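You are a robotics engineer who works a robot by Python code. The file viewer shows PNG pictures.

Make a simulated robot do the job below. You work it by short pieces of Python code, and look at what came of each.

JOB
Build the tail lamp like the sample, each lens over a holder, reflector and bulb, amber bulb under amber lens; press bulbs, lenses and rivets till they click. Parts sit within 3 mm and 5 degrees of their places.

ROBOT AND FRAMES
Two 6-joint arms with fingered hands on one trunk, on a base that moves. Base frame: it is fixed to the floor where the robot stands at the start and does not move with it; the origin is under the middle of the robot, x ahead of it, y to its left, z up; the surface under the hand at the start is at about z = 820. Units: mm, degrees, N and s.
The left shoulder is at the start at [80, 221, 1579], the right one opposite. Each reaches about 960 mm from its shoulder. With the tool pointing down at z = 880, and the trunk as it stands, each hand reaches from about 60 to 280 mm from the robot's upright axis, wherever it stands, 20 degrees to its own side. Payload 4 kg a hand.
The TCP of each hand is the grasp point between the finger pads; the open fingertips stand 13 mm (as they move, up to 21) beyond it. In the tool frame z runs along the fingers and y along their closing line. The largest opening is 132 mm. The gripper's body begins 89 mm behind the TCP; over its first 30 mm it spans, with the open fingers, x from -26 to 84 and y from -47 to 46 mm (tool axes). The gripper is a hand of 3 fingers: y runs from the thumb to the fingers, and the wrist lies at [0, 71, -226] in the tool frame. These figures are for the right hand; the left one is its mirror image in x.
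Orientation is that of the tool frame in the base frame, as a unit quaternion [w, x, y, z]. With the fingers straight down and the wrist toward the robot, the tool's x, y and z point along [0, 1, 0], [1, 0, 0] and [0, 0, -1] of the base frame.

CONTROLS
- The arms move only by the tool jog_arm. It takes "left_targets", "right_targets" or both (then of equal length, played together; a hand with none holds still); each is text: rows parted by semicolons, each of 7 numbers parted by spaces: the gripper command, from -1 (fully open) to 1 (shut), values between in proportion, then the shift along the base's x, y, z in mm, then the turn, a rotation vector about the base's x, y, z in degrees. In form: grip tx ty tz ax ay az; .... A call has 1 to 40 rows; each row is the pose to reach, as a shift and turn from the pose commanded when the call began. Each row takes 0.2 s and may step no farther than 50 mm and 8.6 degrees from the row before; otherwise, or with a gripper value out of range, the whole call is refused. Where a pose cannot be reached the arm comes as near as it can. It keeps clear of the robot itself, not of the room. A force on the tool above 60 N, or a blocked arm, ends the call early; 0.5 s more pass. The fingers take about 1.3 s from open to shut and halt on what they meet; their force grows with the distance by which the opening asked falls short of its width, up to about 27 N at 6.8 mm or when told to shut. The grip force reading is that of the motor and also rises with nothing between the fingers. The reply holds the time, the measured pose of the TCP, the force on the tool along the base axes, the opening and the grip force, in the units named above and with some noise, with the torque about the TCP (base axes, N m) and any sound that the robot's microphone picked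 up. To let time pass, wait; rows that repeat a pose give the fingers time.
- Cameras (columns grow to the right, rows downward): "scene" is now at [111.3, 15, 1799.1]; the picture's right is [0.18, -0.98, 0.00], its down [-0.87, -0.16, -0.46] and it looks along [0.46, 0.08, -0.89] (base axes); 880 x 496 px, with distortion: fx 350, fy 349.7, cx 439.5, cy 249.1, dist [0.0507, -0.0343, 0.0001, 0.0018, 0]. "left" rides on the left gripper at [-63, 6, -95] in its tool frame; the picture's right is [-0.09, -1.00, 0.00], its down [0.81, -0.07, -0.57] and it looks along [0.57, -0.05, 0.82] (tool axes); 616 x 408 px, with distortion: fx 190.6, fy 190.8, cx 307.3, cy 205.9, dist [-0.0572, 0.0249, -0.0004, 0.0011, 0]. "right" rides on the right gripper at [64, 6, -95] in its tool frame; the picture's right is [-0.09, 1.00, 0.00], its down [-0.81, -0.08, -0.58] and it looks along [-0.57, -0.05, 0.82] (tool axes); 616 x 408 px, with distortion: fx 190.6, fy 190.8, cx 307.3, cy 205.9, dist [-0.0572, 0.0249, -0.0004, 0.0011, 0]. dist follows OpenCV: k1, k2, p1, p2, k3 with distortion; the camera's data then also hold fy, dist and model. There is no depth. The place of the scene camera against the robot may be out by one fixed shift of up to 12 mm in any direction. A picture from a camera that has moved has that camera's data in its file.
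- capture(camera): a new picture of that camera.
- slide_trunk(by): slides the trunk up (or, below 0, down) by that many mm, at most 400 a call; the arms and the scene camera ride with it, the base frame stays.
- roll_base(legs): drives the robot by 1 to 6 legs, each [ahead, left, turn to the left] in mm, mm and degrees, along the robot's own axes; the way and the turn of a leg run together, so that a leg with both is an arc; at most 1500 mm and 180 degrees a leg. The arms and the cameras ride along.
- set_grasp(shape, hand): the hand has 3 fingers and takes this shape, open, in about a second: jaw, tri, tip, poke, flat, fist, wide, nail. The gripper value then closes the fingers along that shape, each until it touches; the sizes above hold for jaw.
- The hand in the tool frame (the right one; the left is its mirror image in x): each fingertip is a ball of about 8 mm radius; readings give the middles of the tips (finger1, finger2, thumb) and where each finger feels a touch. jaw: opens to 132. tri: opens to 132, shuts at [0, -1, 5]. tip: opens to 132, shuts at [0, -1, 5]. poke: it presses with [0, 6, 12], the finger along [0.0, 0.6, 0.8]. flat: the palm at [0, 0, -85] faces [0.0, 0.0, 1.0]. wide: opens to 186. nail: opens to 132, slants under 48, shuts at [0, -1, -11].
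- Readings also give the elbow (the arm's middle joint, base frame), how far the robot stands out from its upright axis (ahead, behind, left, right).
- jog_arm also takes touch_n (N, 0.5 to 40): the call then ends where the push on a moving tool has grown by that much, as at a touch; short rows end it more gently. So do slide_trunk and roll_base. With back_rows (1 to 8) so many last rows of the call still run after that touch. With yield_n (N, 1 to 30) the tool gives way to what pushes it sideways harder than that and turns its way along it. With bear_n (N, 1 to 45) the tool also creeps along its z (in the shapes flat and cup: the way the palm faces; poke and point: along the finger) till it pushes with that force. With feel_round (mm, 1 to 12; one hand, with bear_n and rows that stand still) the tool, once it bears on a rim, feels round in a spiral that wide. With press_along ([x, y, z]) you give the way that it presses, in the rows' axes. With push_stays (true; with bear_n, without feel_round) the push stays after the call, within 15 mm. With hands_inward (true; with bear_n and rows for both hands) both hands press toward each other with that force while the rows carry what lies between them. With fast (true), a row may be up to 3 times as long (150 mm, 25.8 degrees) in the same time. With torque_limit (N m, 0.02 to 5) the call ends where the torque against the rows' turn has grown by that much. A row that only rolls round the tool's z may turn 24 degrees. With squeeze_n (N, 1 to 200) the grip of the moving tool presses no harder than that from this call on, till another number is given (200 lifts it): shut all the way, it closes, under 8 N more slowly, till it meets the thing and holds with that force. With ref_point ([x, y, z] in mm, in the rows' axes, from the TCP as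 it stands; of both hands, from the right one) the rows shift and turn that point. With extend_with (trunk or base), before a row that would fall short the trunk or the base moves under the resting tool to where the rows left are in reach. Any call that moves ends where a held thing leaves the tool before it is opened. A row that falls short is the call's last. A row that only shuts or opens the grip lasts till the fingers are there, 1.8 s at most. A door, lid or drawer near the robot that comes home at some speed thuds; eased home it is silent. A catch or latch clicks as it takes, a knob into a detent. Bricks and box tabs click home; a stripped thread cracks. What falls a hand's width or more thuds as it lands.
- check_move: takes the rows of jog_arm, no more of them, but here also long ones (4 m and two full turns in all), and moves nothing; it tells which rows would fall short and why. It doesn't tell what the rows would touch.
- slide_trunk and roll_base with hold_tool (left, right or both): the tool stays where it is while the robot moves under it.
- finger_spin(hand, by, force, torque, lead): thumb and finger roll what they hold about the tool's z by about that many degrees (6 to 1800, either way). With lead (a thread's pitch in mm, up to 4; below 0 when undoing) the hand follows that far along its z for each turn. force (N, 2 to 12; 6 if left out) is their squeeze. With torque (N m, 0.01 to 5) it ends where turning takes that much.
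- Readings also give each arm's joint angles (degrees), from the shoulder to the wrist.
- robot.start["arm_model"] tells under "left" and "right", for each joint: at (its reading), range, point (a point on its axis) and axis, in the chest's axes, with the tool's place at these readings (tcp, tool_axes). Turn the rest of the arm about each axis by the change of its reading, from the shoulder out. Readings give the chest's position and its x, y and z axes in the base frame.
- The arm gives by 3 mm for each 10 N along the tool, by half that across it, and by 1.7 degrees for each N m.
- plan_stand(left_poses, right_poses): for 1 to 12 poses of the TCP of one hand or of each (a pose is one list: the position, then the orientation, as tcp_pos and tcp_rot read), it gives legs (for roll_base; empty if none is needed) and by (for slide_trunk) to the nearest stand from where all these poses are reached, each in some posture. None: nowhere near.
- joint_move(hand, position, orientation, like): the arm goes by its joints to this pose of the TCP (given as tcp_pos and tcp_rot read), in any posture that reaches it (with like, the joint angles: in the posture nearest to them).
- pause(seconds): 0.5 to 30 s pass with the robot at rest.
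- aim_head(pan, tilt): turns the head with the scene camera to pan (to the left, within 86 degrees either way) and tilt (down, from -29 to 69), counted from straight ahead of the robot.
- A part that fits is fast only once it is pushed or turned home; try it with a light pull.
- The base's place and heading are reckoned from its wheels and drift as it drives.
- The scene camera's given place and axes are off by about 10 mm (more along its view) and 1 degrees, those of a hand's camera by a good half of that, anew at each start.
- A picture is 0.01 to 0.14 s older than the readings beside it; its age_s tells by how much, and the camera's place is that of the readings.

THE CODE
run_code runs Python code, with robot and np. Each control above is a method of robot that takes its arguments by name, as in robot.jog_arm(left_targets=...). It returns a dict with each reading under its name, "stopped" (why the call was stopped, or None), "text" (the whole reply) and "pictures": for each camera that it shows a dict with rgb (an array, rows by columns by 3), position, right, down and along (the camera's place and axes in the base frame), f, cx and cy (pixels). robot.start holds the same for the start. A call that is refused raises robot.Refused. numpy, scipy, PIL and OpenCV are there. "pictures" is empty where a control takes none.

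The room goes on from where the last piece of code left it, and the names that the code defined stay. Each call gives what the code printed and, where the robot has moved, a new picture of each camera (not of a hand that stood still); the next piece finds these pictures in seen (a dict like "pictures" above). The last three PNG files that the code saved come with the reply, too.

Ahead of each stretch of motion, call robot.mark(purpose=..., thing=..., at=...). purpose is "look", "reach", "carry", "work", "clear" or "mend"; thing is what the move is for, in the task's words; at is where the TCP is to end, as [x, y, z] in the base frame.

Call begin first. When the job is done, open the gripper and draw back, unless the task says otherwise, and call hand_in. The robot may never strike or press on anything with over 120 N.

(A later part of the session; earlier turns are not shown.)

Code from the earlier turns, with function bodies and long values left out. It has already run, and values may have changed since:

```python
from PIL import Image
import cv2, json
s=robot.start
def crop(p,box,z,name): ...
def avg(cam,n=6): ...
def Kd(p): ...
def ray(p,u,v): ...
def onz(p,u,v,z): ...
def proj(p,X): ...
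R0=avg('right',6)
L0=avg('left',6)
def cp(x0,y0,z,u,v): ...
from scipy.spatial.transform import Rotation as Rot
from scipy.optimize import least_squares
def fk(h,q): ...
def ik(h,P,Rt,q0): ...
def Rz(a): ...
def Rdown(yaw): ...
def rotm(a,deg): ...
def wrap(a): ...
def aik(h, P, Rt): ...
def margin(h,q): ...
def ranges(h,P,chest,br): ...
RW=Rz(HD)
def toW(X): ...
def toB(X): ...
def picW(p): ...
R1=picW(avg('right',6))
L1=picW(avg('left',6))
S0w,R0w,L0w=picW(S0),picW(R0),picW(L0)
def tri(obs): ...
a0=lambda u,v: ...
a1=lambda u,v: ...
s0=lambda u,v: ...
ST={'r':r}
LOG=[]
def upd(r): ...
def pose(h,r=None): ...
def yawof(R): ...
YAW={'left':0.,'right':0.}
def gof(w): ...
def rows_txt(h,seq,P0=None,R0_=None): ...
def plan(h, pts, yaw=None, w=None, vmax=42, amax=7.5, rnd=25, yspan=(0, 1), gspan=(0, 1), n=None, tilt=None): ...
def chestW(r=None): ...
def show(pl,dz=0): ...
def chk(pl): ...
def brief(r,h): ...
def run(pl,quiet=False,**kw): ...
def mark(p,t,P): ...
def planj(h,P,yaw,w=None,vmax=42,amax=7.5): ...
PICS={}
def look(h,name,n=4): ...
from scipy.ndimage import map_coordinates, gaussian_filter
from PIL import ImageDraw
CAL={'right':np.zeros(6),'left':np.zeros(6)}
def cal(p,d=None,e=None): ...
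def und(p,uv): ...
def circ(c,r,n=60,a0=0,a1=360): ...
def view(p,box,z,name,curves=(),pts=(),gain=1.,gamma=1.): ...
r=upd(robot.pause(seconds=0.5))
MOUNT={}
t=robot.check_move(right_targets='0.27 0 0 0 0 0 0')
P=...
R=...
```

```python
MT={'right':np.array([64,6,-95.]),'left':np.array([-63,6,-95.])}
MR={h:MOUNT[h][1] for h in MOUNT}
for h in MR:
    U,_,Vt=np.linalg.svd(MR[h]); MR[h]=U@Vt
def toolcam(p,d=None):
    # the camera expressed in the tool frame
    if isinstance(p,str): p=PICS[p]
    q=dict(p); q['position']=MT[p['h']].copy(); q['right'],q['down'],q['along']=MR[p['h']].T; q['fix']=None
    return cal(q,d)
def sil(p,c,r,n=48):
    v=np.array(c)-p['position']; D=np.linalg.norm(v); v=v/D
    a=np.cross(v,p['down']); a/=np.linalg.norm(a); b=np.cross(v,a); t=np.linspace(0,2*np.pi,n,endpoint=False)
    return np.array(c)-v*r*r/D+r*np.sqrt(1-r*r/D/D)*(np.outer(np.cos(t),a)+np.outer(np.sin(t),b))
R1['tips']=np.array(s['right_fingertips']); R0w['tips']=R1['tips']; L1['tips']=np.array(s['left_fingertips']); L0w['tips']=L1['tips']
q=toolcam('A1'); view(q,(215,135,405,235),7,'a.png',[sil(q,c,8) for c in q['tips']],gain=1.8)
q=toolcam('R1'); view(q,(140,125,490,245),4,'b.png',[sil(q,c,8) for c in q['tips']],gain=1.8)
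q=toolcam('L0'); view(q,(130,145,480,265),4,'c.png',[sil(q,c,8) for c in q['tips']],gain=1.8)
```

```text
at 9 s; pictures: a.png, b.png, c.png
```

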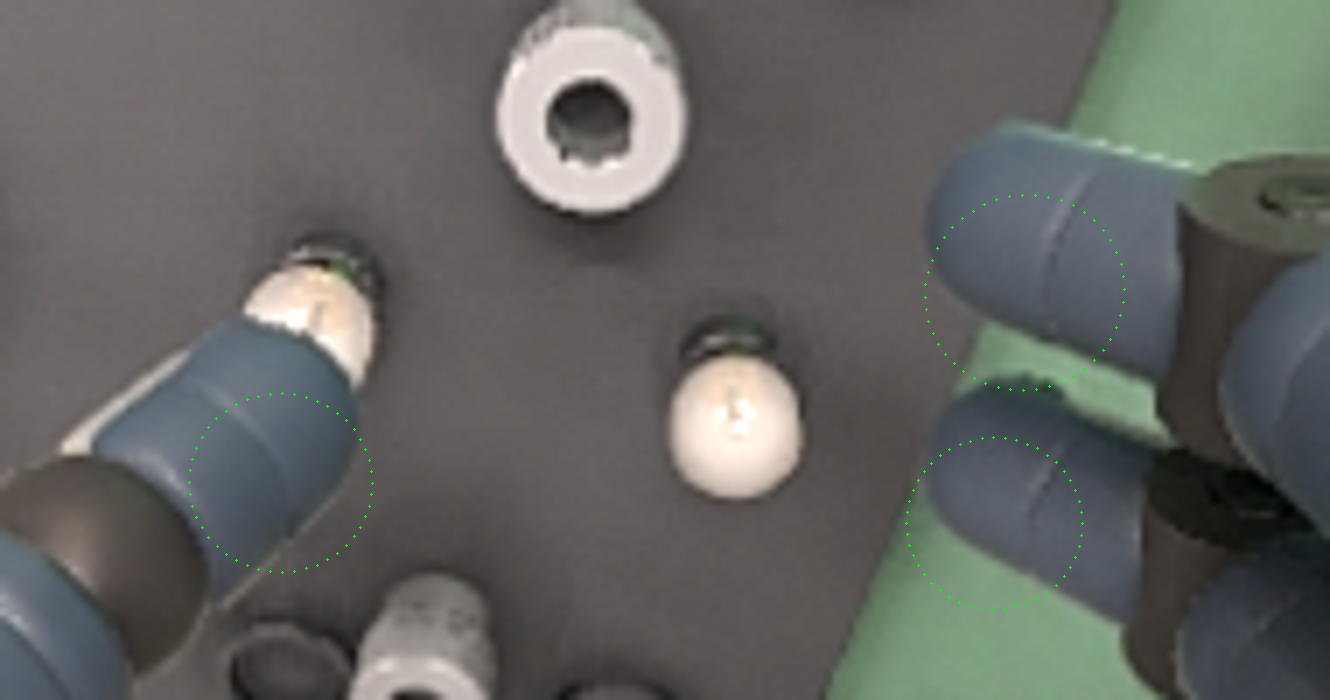

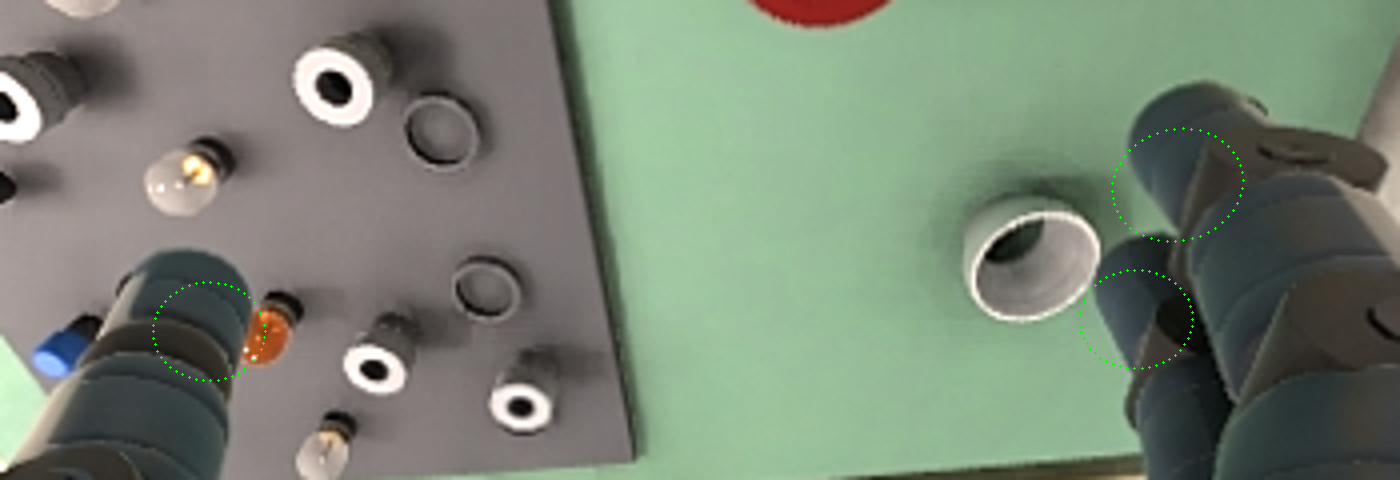

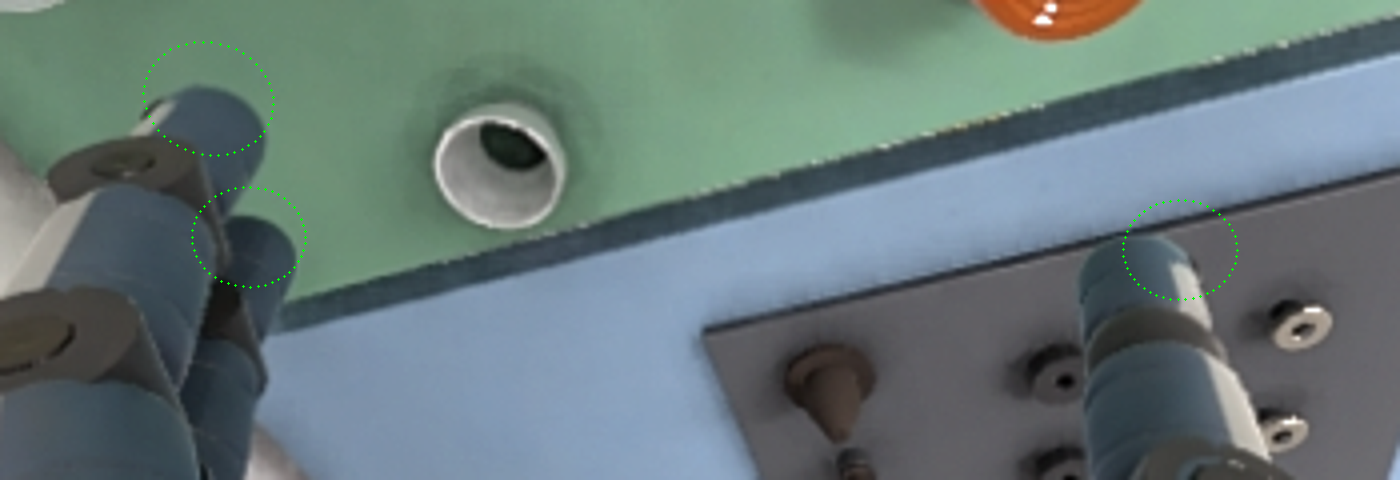

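```python
def cps(x0,y0,z,L): return np.array([cp(x0,y0,z,u,v) for u,v in L])
TIP=[('A1',0,cps(215,135,7,[(1003,123),(965,142),(937,175),(926,215),(935,255),(958,288)])),
('A1',1,cps(215,135,7,[(985,388),(950,410),(931,445),(927,478),(937,510),(960,535)])),
('A1',2,cps(215,135,7,[(245,319),(280,322),(320,345),(345,378),(358,415),(352,455)])),
('R1',0,cps(140,125,4,[(1240,92),(1205,82),(1165,92),(1138,118),(1128,150),(1135,180)])),
('R1',1,cps(140,125,4,[(1160,234),(1125,240),(1102,262),(1096,290),(1103,315)])),
('R1',2,cps(140,125,4,[(135,272),(158,253),(190,249),(222,258),(245,280),(252,305)]))]
def rays(p,N):
    r=N@np.stack([p['right'],p['down'],p['along']]); return r/np.linalg.norm(r,axis=1)[:,None]
def sphres(p,N,c,rad):
    r=rays(p,N); v=np.array(c)-p['position']; D=np.linalg.norm(v)
    return (np.linalg.norm(np.cross(r,v),axis=1)-rad)*190/D
TIPN=[(n,i,und(PICS[n],uv)) for n,i,uv in TIP]
def f(x): return np.concatenate([sphres(toolcam(n,x[:6]),N,PICS[n]['tips'][i],x[6]) for n,i,N in TIPN]+[x[3:6]/.6*.5])
o=least_squares(f,np.r_[np.zeros(6),8]); print(o.x.round(2),np.std(o.fun).round(2))
CAL['right']=o.x[:6].copy()
A=lambda u,v:cp(0,0,2.5,u,v)
PT={'h1':{'R1':cp(60,50,5,818,484),'A1':A(686,590)},
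'h2':{'R1':cp(60,50,5,398,505),'A1':cp(240,60,7,416,645)},
'h3':{'R0':cp(200,0,4,750,262),'R1':cp(60,50,5,868,836),'A1':A(450,508)},
'h4':{'R0':cp(200,0,4,992,246),'R1':cp(60,50,5,1051,883)},
'r1':{'R1':cp(60,50,5,133,391),'A1':cp(240,60,7,757,350)},
'r2':{'R0':cp(200,0,4,120,208),'R1':cp(60,50,5,328,644),'A1':cp(240,60,7,193,200)},
'r3':{'R0':cp(200,0,4,278,464),'R1':cp(60,50,5,463,827),'A1':A(445,162)},
'mBL':{'R1':cp(60,50,5,1024,64),'A1':A(803,652)},
'mBR':{'R0':cp(200,0,4,1088,406),'R1':cp(60,50,5,1190,946),'A1':A(343,578)},
'ring1':{'R1':cp(60,50,5,879,285),'A1':A(757,600)},
'ring3':{'R0':cp(200,0,4,883,75),'R1':cp(60,50,5,1008,735)},
}
for k,ob in PT.items():
    X,e=tri([(cal(n),uv) for n,uv in ob.items() if n!='R0']) if len([n for n in ob if n!='R0'])>1 else (np.zeros(3),0)
    print(k,X.round(1),e)
```

```text
[ 0.21  7.29  4.71  0.95 -0.02 -0.08  7.93] 0.73
h1 [ 514.1 -290.9  853.5] [0.5, 0.5]
h2 [ 407.3 -285.2  854.3] [0.5, 0.5]
h3 [ 493.3 -397.4  853.2] [1.0, 1.0]
h4 [0. 0. 0.] 0
r1 [ 363.7 -255.2  855.3] [0.9, 0.9]
r2 [ 365.1 -319.7  854.3] [0.7, 0.7]
r3 [ 366.1 -384.3  853.3] [1.8, 1.8]
mBL [ 575.8 -212.2  824.3] [0.3, 0.3]
mBR [ 581.5 -479.4  825.6] [2.3, 2.3]
ring1 [ 533.5 -251.7  830.6] [0.5, 0.5]
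ring3 [0. 0. 0.] 0
at 9 s; pictures: none, as the robot has not moved
```

```python
def edges(p,C,mode='bright',k=2.5,closed=True,thr=2.,ch=None,sig=.6):
    uv=proj(p,C); tg=np.gradient(uv,axis=0)
    if closed: tg=np.roll(uv,-1,0)-np.roll(uv,1,0)
    nr=np.c_[tg[:,1],-tg[:,0]]; nr/=np.linalg.norm(nr,axis=1)[:,None]+1e-9
    if np.mean(np.sum(nr*(uv-uv.mean(0)),1))<0: nr=-nr
    im=p['rgb'].astype(float)
    chans=[im[...,c] for c in range(3)] if mode=='any' else [im@(np.array(ch) if ch is not None else np.ones(3)/3)]
    ts=np.arange(-k-.5,k+.51,.125); S=uv[:,None,:]+ts[None,:,None]*nr[:,None,:]
    V=np.stack([map_coordinates(gaussian_filter(c,sig),[S[...,1],S[...,0]],order=3,mode='nearest') for c in chans],-1)
    G=(V[:,8:]-V[:,:-8]); t2=ts[4:-4]
    if mode=='any': sc=np.linalg.norm(G,axis=-1)
    elif mode=='bright': sc=-G[...,0]
    elif mode=='dark': sc=G[...,0]
    elif mode=='ridge': sc=V[:,4:-4,0]-V[:,4:-4,0].min(1,keepdims=True)
    j=sc.argmax(1); val=sc.max(1); H,Wd=im.shape[:2]
    ok=(j>0)&(j<len(t2)-1)&(val>thr)&(uv[:,0]>2)&(uv[:,0]<Wd-3)&(uv[:,1]>2)&(uv[:,1]<H-3)
    return (uv+t2[j][:,None]*nr)[ok]
def circres(p,N,c,r):
    R=rays(p,N); o=p['position']; t=(c[2]-o[2])/R[:,2]; X=o+R*t[:,None]
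    d=X[:,:2]-np.array(c[:2]); L=np.linalg.norm(d,axis=1); n=np.c_[d/L[:,None],np.zeros(len(L))]
    tg=np.c_[-n[:,1],n[:,0],np.zeros(len(L))]; m=np.cross(R,tg); m/=np.linalg.norm(m,axis=1)[:,None]
    return (L-r)*np.abs(np.sum(m*n,1))*190/t
def fitc(p,c,r,mode='bright',k=3,free='xyr',arc=(0,360),it=3,n=60,**kw):
    c=np.array(c,float)
    for i in range(it):
        uv=edges(p,circ(c,r,n,*arc),mode,k if i==0 else min(k,1.5),closed=arc==(0,360),**kw); N=und(p,uv)
        def un(x):
            d=dict(x=c[0],y=c[1],z=c[2],r=r); d.update(zip(free,x)); return np.array([d['x'],d['y'],d['z']]),d['r']
        x0=[dict(x=c[0],y=c[1],z=c[2],r=r)[a] for a in free]
        o=least_squares(lambda x:circres(p,N,*un(x)),x0,loss='cauchy',f_scale=.3); c,r=un(o.x)
    good=np.abs(o.fun)<.7
    return c,r,uv[good],round(float(np.std(o.fun[good])),2),round(good.sum()/n,2)
OBS={}
G0={'h1':[514.1,-290.9,854],'h2':[407.3,-285.2,854],'h3':[493.3,-397.4,854],'h4':[545,-420,854]}
for n in ['R1','A1']:
    p=cal(n)
    for k,c in G0.items():
        if n=='A1' and k=='h4': continue
        c1,r1,uv,e,fr=fitc(p,c,11.5,'bright',k=3,ch=[1,0,0]); c2,r2,uv2,e2,fr2=fitc(p,c1,5,'dark',k=2)
        OBS[n,k,'ho']=uv; OBS[n,k,'hi']=uv2
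        print(n,k,c1.round(1),round(r1,2),e,fr,'|',c2.round(1),round(r2,2),e2,fr2)
p=cal('R1'); c=np.array([407.3,-285.2,854])
view(p,(115,120,185,175),14,'a.png',[circ(c,11.7),circ(c-[0,0,14],11.7),circ(c-[0,0,29],9)],gain=1.8)
p=cal('A1'); c=np.array([493.3,-397.4,854])
view(p,(150,170,220,225),14,'b.png',[circ(c,11.7),circ(c-[0,0,14],11.7),circ(c-[0,0,29],9)],gain=1.4)
for u,v in [(425,581),(838,670),(305,280)]:
    print([onz(p,*cp(440,100,7,u,v),z).round(1) for z in (845,855)])
```

```text
R1 h1 [ 514.  -290.4  854. ] 11.68 0.09 1.0 | [ 514.1 -290.5  854. ] 5.42 0.08 1.0
R1 h2 [ 406.9 -285.1  854. ] 11.66 0.07 1.0 | [ 406.7 -285.1  854. ] 5.47 0.05 1.0
R1 h3 [ 493.8 -396.1  854. ] 11.49 0.13 1.0 | [ 493.7 -396.2  854. ] 5.19 0.09 1.0
R1 h4 [ 545.9 -418.9  854. ] 11.6 0.14 1.0 | [ 545.8 -418.9  854. ] 5.15 0.09 1.0
A1 h1 [ 514.  -291.1  854. ] 12.05 0.11 0.97 | [ 514.5 -291.1  854. ] 5.26 0.08 1.0
A1 h2 [ 407.7 -285.6  854. ] 12.0 0.18 0.95 | [ 407.8 -285.8  854. ] 5.52 0.22 1.0
A1 h3 [ 493.4 -398.5  854. ] 11.9 0.11 0.98 | [ 493.6 -398.5  854. ] 5.25 0.11 1.0
[array([387.7, -71.3, 845. ]), array([385.7, -83.8, 855. ])]
[array([385.2,   1.6, 845. ]), array([383.3, -15. , 855. ])]
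[array([ 355.2, -122.9,  845. ]), array([ 355.1, -132.4,  855. ])]
at 9 s; pictures: a.png, b.png
```

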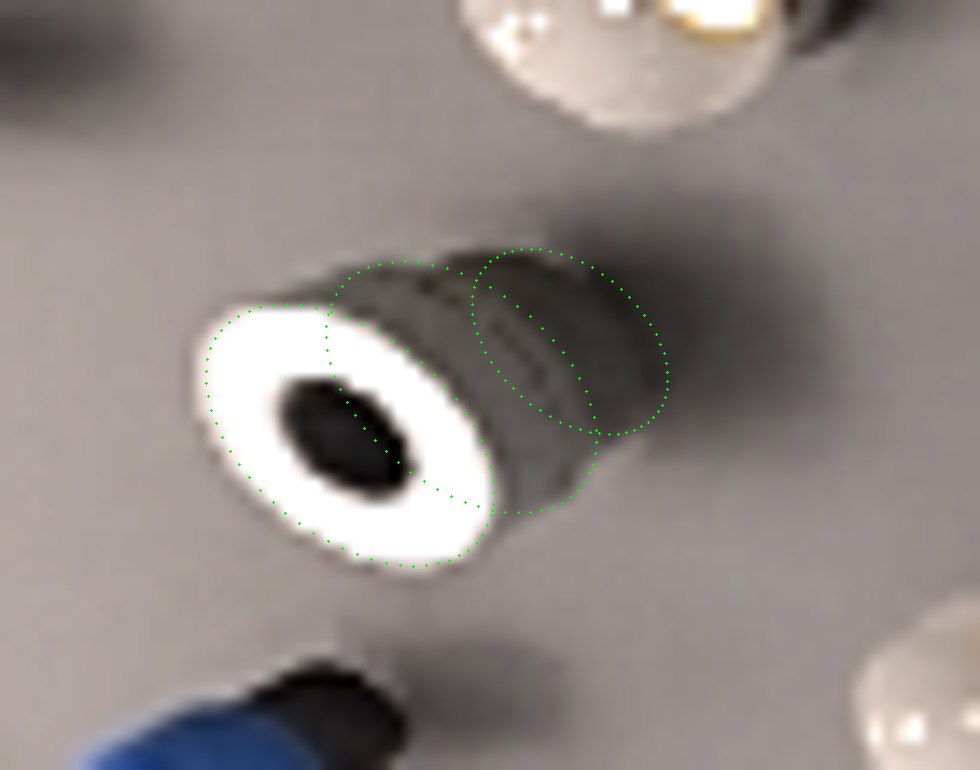

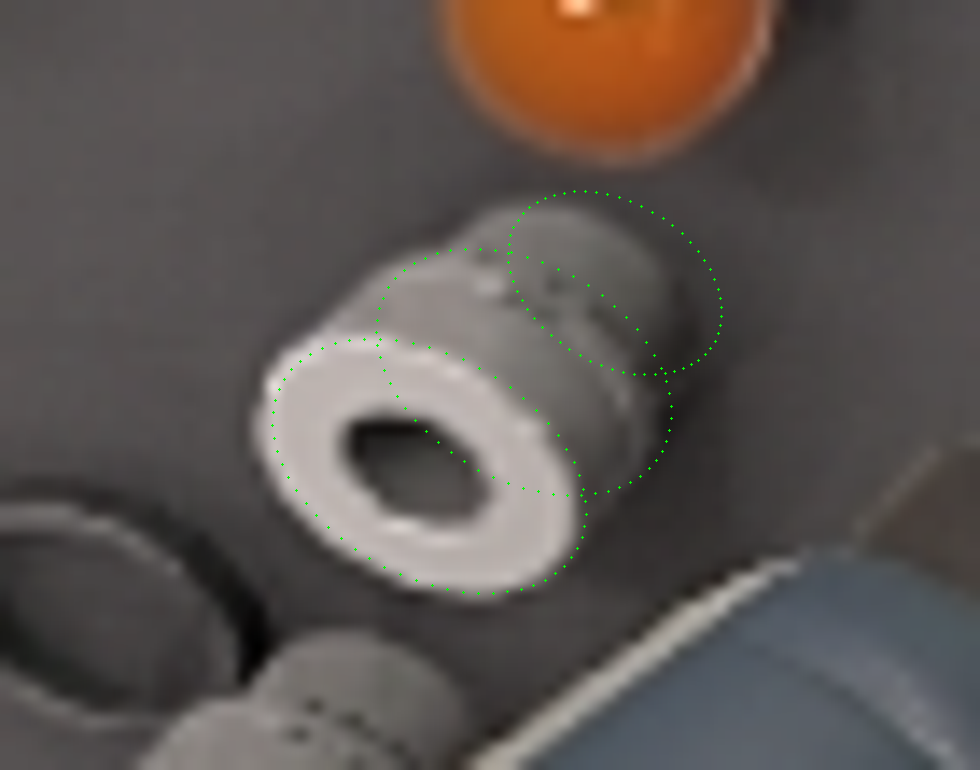

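```python
def tool(p):
    if isinstance(p,str): p=PICS[p]
    M=np.stack([p['right'],p['down'],p['along']],1); U,_,Vt=np.linalg.svd(M); M=U@Vt
    R=M@MR[p['h']].T; return p['position']-R@MT[p['h']],R
def off(p):
    if isinstance(p,str): p=PICS[p]
    return p['tcp'][0]-tool(p)[0]
def vc(rad): D=rad+8; return (D-np.sqrt(D*D-144)-.9)/2
def grip(h,w,rows=1,**kw):
    P,R=pose(h); g=1. if w<=0 else gof(w)
    return run(dict(h=h,seq=[(g,P,R)]*rows,yaw=YAW[h],g=g),**kw)
def inhand(h,r=None):
    T=np.array((r or ST['r'])[h+'_fingertips']); A=np.c_[2*T[:,:2],np.ones(3)]; x=np.linalg.solve(A,(T[:,:2]**2).sum(1))
    return x[:2].round(2),round(float(np.sqrt(x[2]+x[0]**2+x[1]**2)-8),2),T.tolist()
print(off('A1'))
yaw=97; T=np.array([407.7,-285.6,854])-Rdown(yaw)@[0,vc(11.8),0]+off('A1')
mark('reach','holder',T)
pl=plan('right',[T+[0,0,25],T],yaw=yaw,w=40,vmax=22,yspan=(0,.6),gspan=(0,.6),rnd=10)
r=run(pl)
p=look('right','A2'); print(off('A2'),tool('A2')[0])
q=cal('A2'); c1,r1,uv,e,fr=fitc(q,[407.7,-285.6,854],11.8,'bright',k=3,ch=[1,0,0]); print(c1,r1,e,fr)
P,R=tool('A2'); print(R.T@(c1-P))
view(q,(220,130,400,270),6,'a.png',[circ(c1,r1)],gain=1.5)
```

```text
[-2.00784043 -0.00507273  0.37169686]
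right t 10.5 P [ 407.6 -287.2  854.4] yaw 97.3 z [-0.002 -0.002 -1.   ] F [ 0.5  0.1 -0.2] w 38.8 gf 0.0 q [-0.4, -6.5, 0.0, 82.0, -41.5, -74.7, -85.7] chest 1578.6
  > right joints allow a turn about the tool's z of: [280.0, -60.0]
[-0.6539243   0.8594117  -0.01211043] [ 408.25405741 -288.05716845  854.41211043]
[ 409.45164072 -285.35918226  854.        ] 12.061765288099258 0.2 0.95
[-1.52387779  2.5298093   0.4012875 ]
at 10 s; pictures: scene, right, a.png
```

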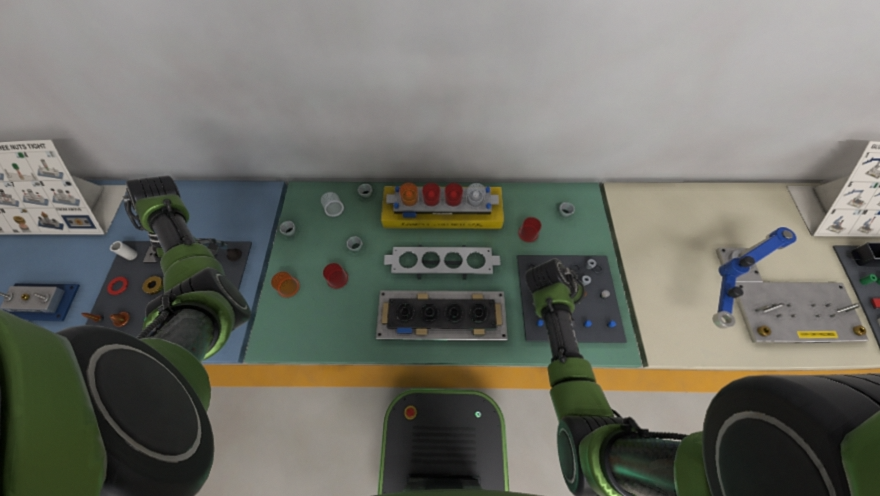

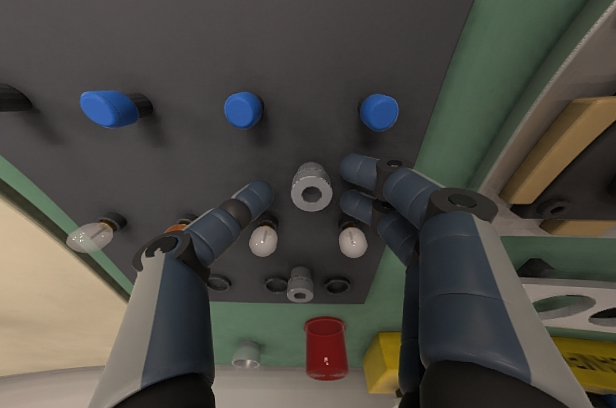

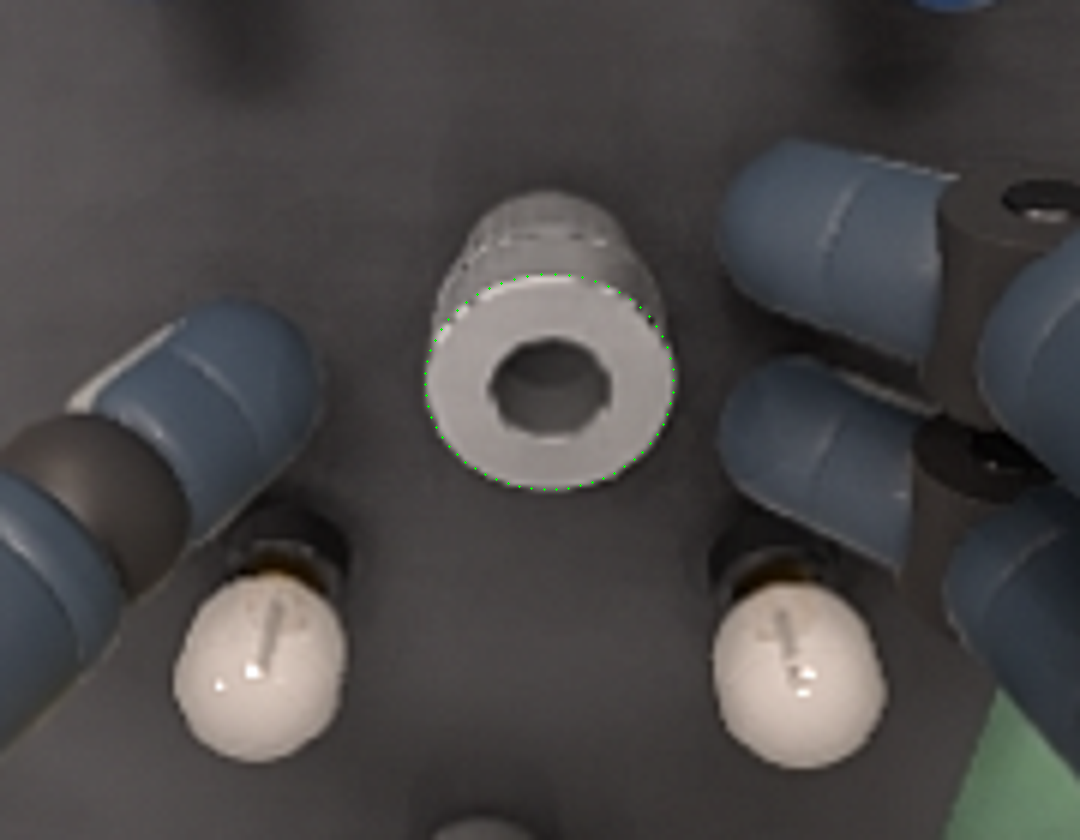

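```python
R1['tcp']=(toW([772.8,-79.4,985.5]),RW.T@Rot.from_quat([0.557,0.831,-0.001,0.0]).as_matrix())
def tipedges(n,arcs):
    q=toolcam(n); out=[]
    for i,(a0,a1) in arcs.items():
        C=sil(q,q['tips'][i],8,72); uv=proj(q,C); cc=proj(q,q['tips'][i])[0]
        an=np.degrees(np.arctan2(-(uv[:,1]-cc[1]),uv[:,0]-cc[0]))
        e=edges(q,C,'any',2.0); ae=np.degrees(np.arctan2(-(e[:,1]-cc[1]),e[:,0]-cc[0]))
        out.append((n,i,e[((ae-a0)%360)<((a1-a0)%360)]))
    return out
TIP=tipedges('A1',{0:(100,220),1:(110,220),2:(-30,40)})+tipedges('A2',{0:(100,220),1:(100,220),2:(-30,100)})+tipedges('R1',{0:(70,190),1:(90,190),2:(10,130)})
q=cal('A2')
for k,c in [('h1',[514,-290.8,854]),('h2',[409,-285.4,854])]:
    c1,r1,uv,e,fr=fitc(q,c,11.8,'bright',k=3,ch=[1,0,0]); OBS['A2',k,'ho']=uv; print(k,c1.round(1),r1,e,fr)
    c2,r2,uv,e,fr=fitc(q,c1,5.3,'dark',k=2); OBS['A2',k,'hi']=uv
# rivet tops and empty nest rings as further marks
for k,c in {'r1':[363.7,-255.2,855],'r2':[365.1,-319.7,855],'r3':[366.1,-384.3,855]}.items():
    for n in ['R1','A1','A2']:
        c1,r1,uv,e,fr=fitc(cal(n),c,5.6,'bright',k=1.8,ch=[1,1,0]); print(n,k,c1.round(1),round(r1,2),e,fr)
for k,c in {'g1':[533.5,-251.7,830.6],'g2':[535,-316,830.6],'g3':[536.5,-380.5,830.6]}.items():
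    for n in ['R1','A1','A2']:
        c1,r1,uv,e,fr=fitc(cal(n),c,12.5,'ridge',k=2); print(n,k,c1.round(1),round(r1,2),e,fr)
        if fr>.75: OBS[n,k,'g']=uv
PT['mBL']['A2']=(365.5,303.0)
view(q,(190,255,400,395),6,'a.png',[],gain=1.6,pts=[[(365.5,303)]])
```

```text
h1 [ 514.9 -291.   854. ] 11.867097340180594 0.18 0.98
h2 [ 409.5 -285.4  854. ] 12.063167972584273 0.2 0.95
R1 r1 [ 362.6 -255.5  855. ] 5.4 0.08 1.0
A1 r1 [ 363.6 -255.7  855. ] 5.83 0.19 0.97
A2 r1 [ 364.9 -255.1  855. ] 6.13 0.2 0.83
R1 r2 [ 365.2 -319.2  855. ] 5.49 0.09 1.0
A1 r2 [ 365.1 -320.2  855. ] 5.9 0.12 0.9
A2 r2 [ 366.4 -320.2  855. ] 5.98 0.22 0.82
R1 r3 [ 367.7 -382.2  855. ] 5.45 0.11 1.0
A1 r3 [ 366.1 -385.7  855. ] 6.28 0.24 0.95
A2 r3 [ 366.5 -384.   855. ] 5.39 0.28 0.25
R1 g1 [ 531.7 -251.6  830.6] 12.72 0.09 0.95
A1 g1 [ 535.1 -252.   830.6] 12.51 0.22 1.0
A2 g1 [ 538.3 -251.6  830.6] 13.01 0.21 0.8
R1 g2 [ 533.2 -316.4  830.6] 12.55 0.17 0.93
A1 g2 [ 536.7 -317.1  830.6] 12.66 0.21 0.67
A2 g2 [ 538.8 -316.9  830.6] 12.77 0.22 0.47
R1 g3 [ 535.1 -380.6  830.6] 12.42 0.13 1.0
A1 g3 [ 544.6 -382.6  830.6] 19.78 0.36 0.35
A2 g3 [ 540.  -381.3  830.6] 12.23 0.2 0.95
at 10 s; pictures: a.png
```

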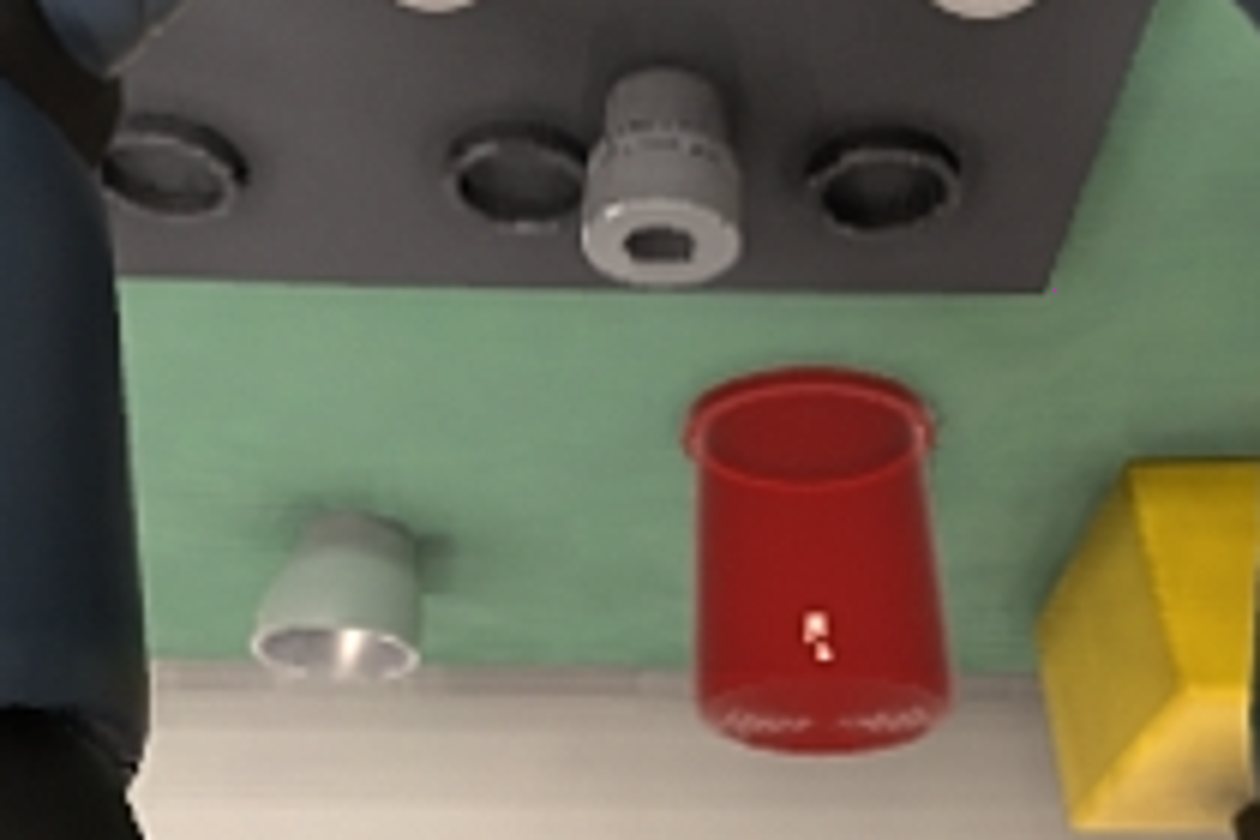

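```python
PT['mBL']['A2']=cp(190,255,6,1047,293)
def basepose(n,src):
    p=PICS[n]
    if src=='cam': return p
    P,R=p['tcp']; q=dict(p); q['position']=P+R@MT[p['h']]; return q
def bundle(h,names,feat,kinds,src='cam',sp=.7,pts=(),verbose=True,fixcal=False):
    # feat: name->[x,y]; kinds: kind->[z,r]; OBS[(pic,name,kind)]
    ob=[(n,k,kd,und(PICS[n],uv[::max(1,len(uv)//20)])) for (n,k,kd),uv in OBS.items() if n in names and k in feat and kd in kinds and len(uv)>5]
    tp=[(n,i,und(PICS[n],uv[::2])) for n,i,uv in TIP if PICS[n]['h']==h and len(uv)>2]
    fk_=list(feat); kk=list(kinds); pk=list(pts)
    x0=np.r_[CAL[h],8.,np.ravel([feat[k][:2] for k in fk_]),np.ravel([kinds[k] for k in kk]),np.zeros(3*len(names)),np.ravel([pts[k] for k in pk]) if pk else []]
    def un(x):
        i=7; F=dict(zip(fk_,x[i:i+2*len(fk_)].reshape(-1,2))); i+=2*len(fk_)
        K=dict(zip(kk,x[i:i+2*len(kk)].reshape(-1,2))); i+=2*len(kk)
        E=dict(zip(names,x[i:i+3*len(names)].reshape(-1,3))); i+=3*len(names)
        return F,K,E,dict(zip(pk,x[i:].reshape(-1,3)))
    def f(x,split=False):
        F,K,E,Q=un(x); cams={}
        for n in names:
            q=cal(basepose(n,src),x[:6] if PICS[n]['h']==h else None); q['position']=q['position']+E[n]; cams[n]=q
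        a=np.concatenate([circres(cams[n],N,[*F[k],K[kd][0]],K[kd][1]) for n,k,kd,N in ob])/.5
        b=np.concatenate([sphres(toolcam(n,x[:6]),N,PICS[n]['tips'][i],x[6]) for n,i,N in tp])/1.5 if tp else np.zeros(0)
        c=np.concatenate([(proj(cams[n],Q[k])[0]-uv)/.4 for k in pk for n,uv in PT[k].items() if n in names]) if pk else np.zeros(0)
        d=np.r_[np.ravel(list(E.values()))/sp,x[3:6]/.7,x[6]-8,(x[:6]-CAL[h])*(1e3 if fixcal else 0)]
        return (a,b,c,d) if split else np.r_[a,b,c,d]
    o=least_squares(f,x0,loss='soft_l1',f_scale=1.5,max_nfev=15); F,K,E,Q=un(o.x)
    if verbose:
        print(src,'cost %.1f'%o.cost,'cal',o.x[:7].round(2),'rms',[round(float(np.sqrt(np.mean(v**2))),2) for v in f(o.x,True) if len(v)])
        print({k:v.round(1).tolist() for k,v in F.items()}); print({k:v.round(2).tolist() for k,v in K.items()}); print({k:v.round(1).tolist() for k,v in E.items()}); 
        if pk: print({k:v.round(1).tolist() for k,v in Q.items()})
    return o.x[:6],F,K,E
feat={k:G0[k][:2] for k in G0}; feat.update(g1=[533,-252],g2=[535,-316],g3=[537,-381])
kinds={'ho':[854,11.8],'hi':[854,5.3],'g':[831,12.5]}
for src in ['cam','tcp']:
    B=bundle('right',['R1','A1','A2'],feat,kinds,src,pts={'mBL':[576,-212,825],'mBR':[581,-479,825]})
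```

```text
cam cost 59.9 cal [ 0.86  4.65  4.21 -0.19 -0.32  0.09  8.04] rms [0.41, 0.46, 1.22, 0.23]
{'h1': [514.3, -291.5], 'h2': [407.6, -285.5], 'h3': [492.4, -397.9], 'h4': [544.4, -421.1], 'g1': [533.4, -253.2], 'g2': [534.0, -316.8], 'g3': [535.1, -380.4]}
{'ho': [856.38, 11.84], 'hi': [856.53, 5.44], 'g': [836.16, 12.45]}
{'R1': [-0.0, 0.0, 0.3], 'A1': [-0.0, 0.1, -0.4], 'A2': [0.1, -0.1, 0.1]}
{'mBL': [576.5, -214.3, 829.9], 'mBR': [580.0, -480.1, 830.9]}
tcp cost 61.6 cal [ 0.92  4.58  4.21 -0.21 -0.37  0.12  8.06] rms [0.41, 0.47, 1.24, 0.48]
{'h1': [513.6, -291.5], 'h2': [406.5, -285.4], 'h3': [491.6, -398.3], 'h4': [543.7, -421.6], 'g1': [532.8, -253.0], 'g2': [533.4, -316.9], 'g3': [534.5, -380.7]}
{'ho': [855.77, 11.89], 'hi': [855.93, 5.46], 'g': [835.5, 12.5]}
{'R1': [-0.2, 0.2, 0.7], 'A1': [0.6, 0.3, -0.7], 'A2': [-0.4, -0.5, -0.0]}
{'mBL': [576.1, -214.0, 829.3], 'mBR': [579.4, -480.9, 830.3]}
at 10 s; pictures: none, as the robot has not moved
```

```python
B=bundle('right',['R1','A1','A2'],feat,kinds,'cam',pts={'mBL':[576,-212,825],'mBR':[581,-479,825]},verbose=False)
CAL['right']=B[0].copy(); feat=dict(B[1]); kinds=dict(B[2])
P,R=tool('A2'); print(R.T@(np.r_[feat['h2'],856.4]-P))
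P,R=pose('right')
r=run(dict(h='right',seq=[(gof(32),P+[0,0.6,1.5],R),(1.,P+[0,0.6,1.5],R)],yaw=YAW['right'],g=1.),squeeze_n=14)
print(inhand('right'))
p=look('right','A3'); q=toolcam('A3')
c1,r1,uv,e,fr=fitc(q,[0,2,-0.5],11.8,'bright',k=3,ch=[1,0,0],free='xyr'); print(c1.round(2),r1,e,fr,tool('A3')[0])
view(q,(240,130,380,250),8,'a.png',[circ(c1,r1)]+[sil(q,c,8) for c in q['tips']],gain=1.3)
```

```text
[ 0.35677264  2.58279697 -1.99006597]
right t 12.1 P [ 407.5 -287.5  854.8] yaw 97.3 z [-0.002 -0.002 -1.   ] F [-0.1 -0.2 -0.6] w 14.9 gf 10.2 q [-0.3, -6.5, 0.0, 82.2, -41.5, -74.7, -85.8] chest 1578.6
  > right_touch: [[7.5, 10.0, 5.7], [-6.9, 12.7, 4.6], [-0.8, -7.9, 4.3]]
  > right joints allow a turn about the tool's z of: [280.0, -60.0]
(array([-1.9 ,  2.91]), 10.34, [[11.8, 15.1, 4.5], [-12.6, 17.8, 5.2], [0.3, -15.3, 4.0]])
[-0.5   2.56 -0.5 ] 11.989194531450664 0.2 0.78 [ 408.12672035 -288.30644351  854.90327606]
at 12 s; pictures: scene, right, a.png
```

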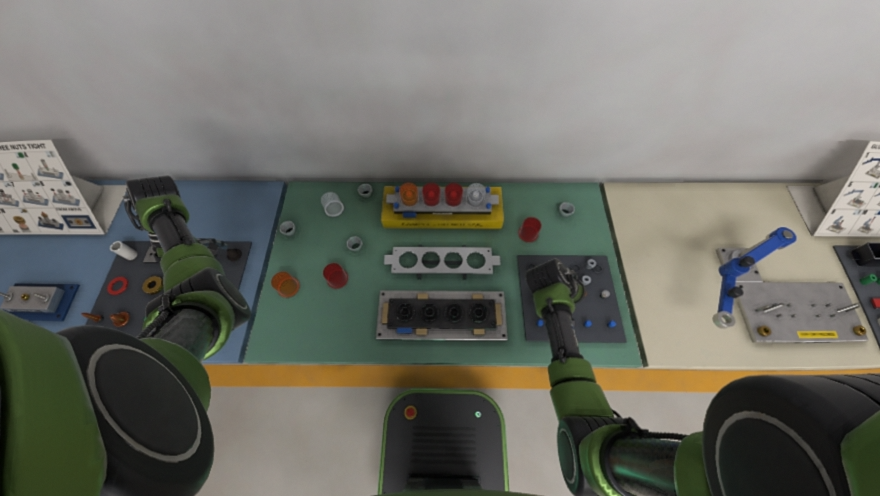

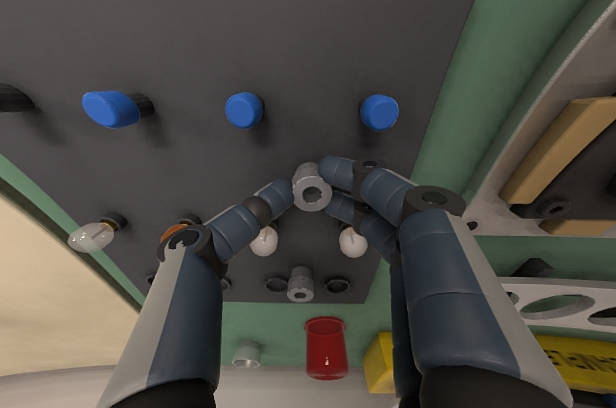

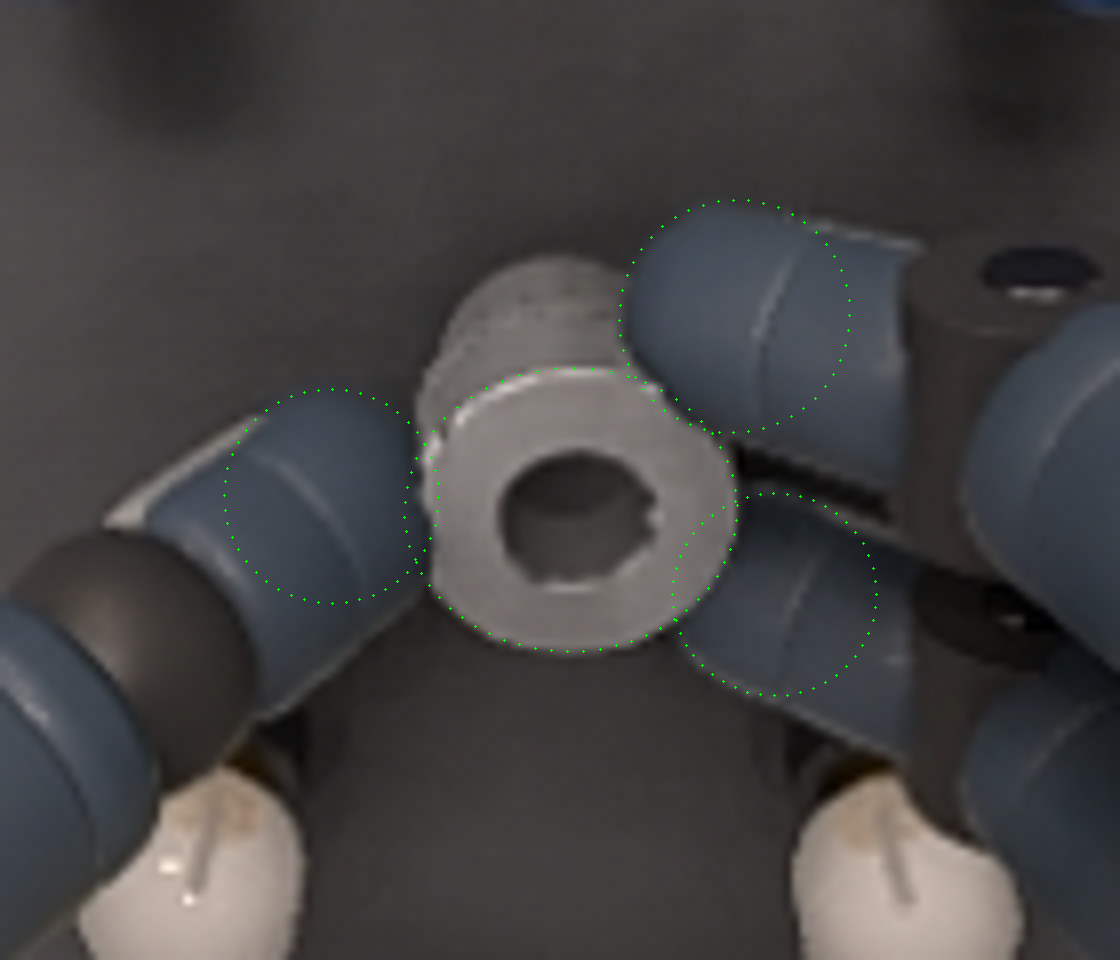

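```python
q=cal('A2')
for k in ['h2','h1']:
    c=np.r_[feat[k],830]
    c1,r1,uv,e,fr=fitc(q,c,9,'any',k=2.5,free='zr',arc=(120,250),n=30); print(k,c1.round(1),round(r1,2),e,fr)
P,R=pose('right'); T=np.array([386,119,903.])
pl=plan('right',[P+[0,0,50],T],yaw=165,yspan=(.08,.95))
t=robot.check_move(right_targets=rows_txt('right',pl['seq']))['text']; print(t,len(pl['seq']))
if 'every row' in t:
    mark('carry','holder',T); r=run(pl); print(inhand('right'))
    p=look('right','A4'); crop(p,(0,0,616,408),2.5,'a.png'); view(cal('A4'),(210,80,410,260),6,'b.png',gain=2)
```

```text
h2 [ 407.6 -285.5  831.8] 9.76 0.15 1.0
h1 [ 514.3 -291.5  831.6] 9.43 0.16 1.0
every row is in reach
right fingertips at the last pose, as now bent (base frame): [[392.0, 195.0, 899.0], [387.0, 218.0, 899.0], [420.0, 211.0, 900.0]] 13
right t 15.4 P [384.8 116.7 903.4] yaw 164.9 z [-0.004  0.004 -1.   ] F [-0.5 -0.1 -0.3] w 15.7 gf 13.9 q [-56.1, 8.2, 0.0, 74.2, -39.5, -72.1, -99.4] chest 1578.5
  > right_touch: [[8.2, 9.6, 3.3], [-7.1, 12.8, 4.8], [-1.1, -8.9, 3.6]]
  > right joints allow a turn about the tool's z of: [290.0, -50.0]
(array([0.24, 3.24]), 8.94, [[12.8, 14.6, 4.1], [-11.0, 15.9, 5.1], [0.4, -13.7, 3.3]])
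at 15 s; pictures: scene, right, a.png, b.png
```

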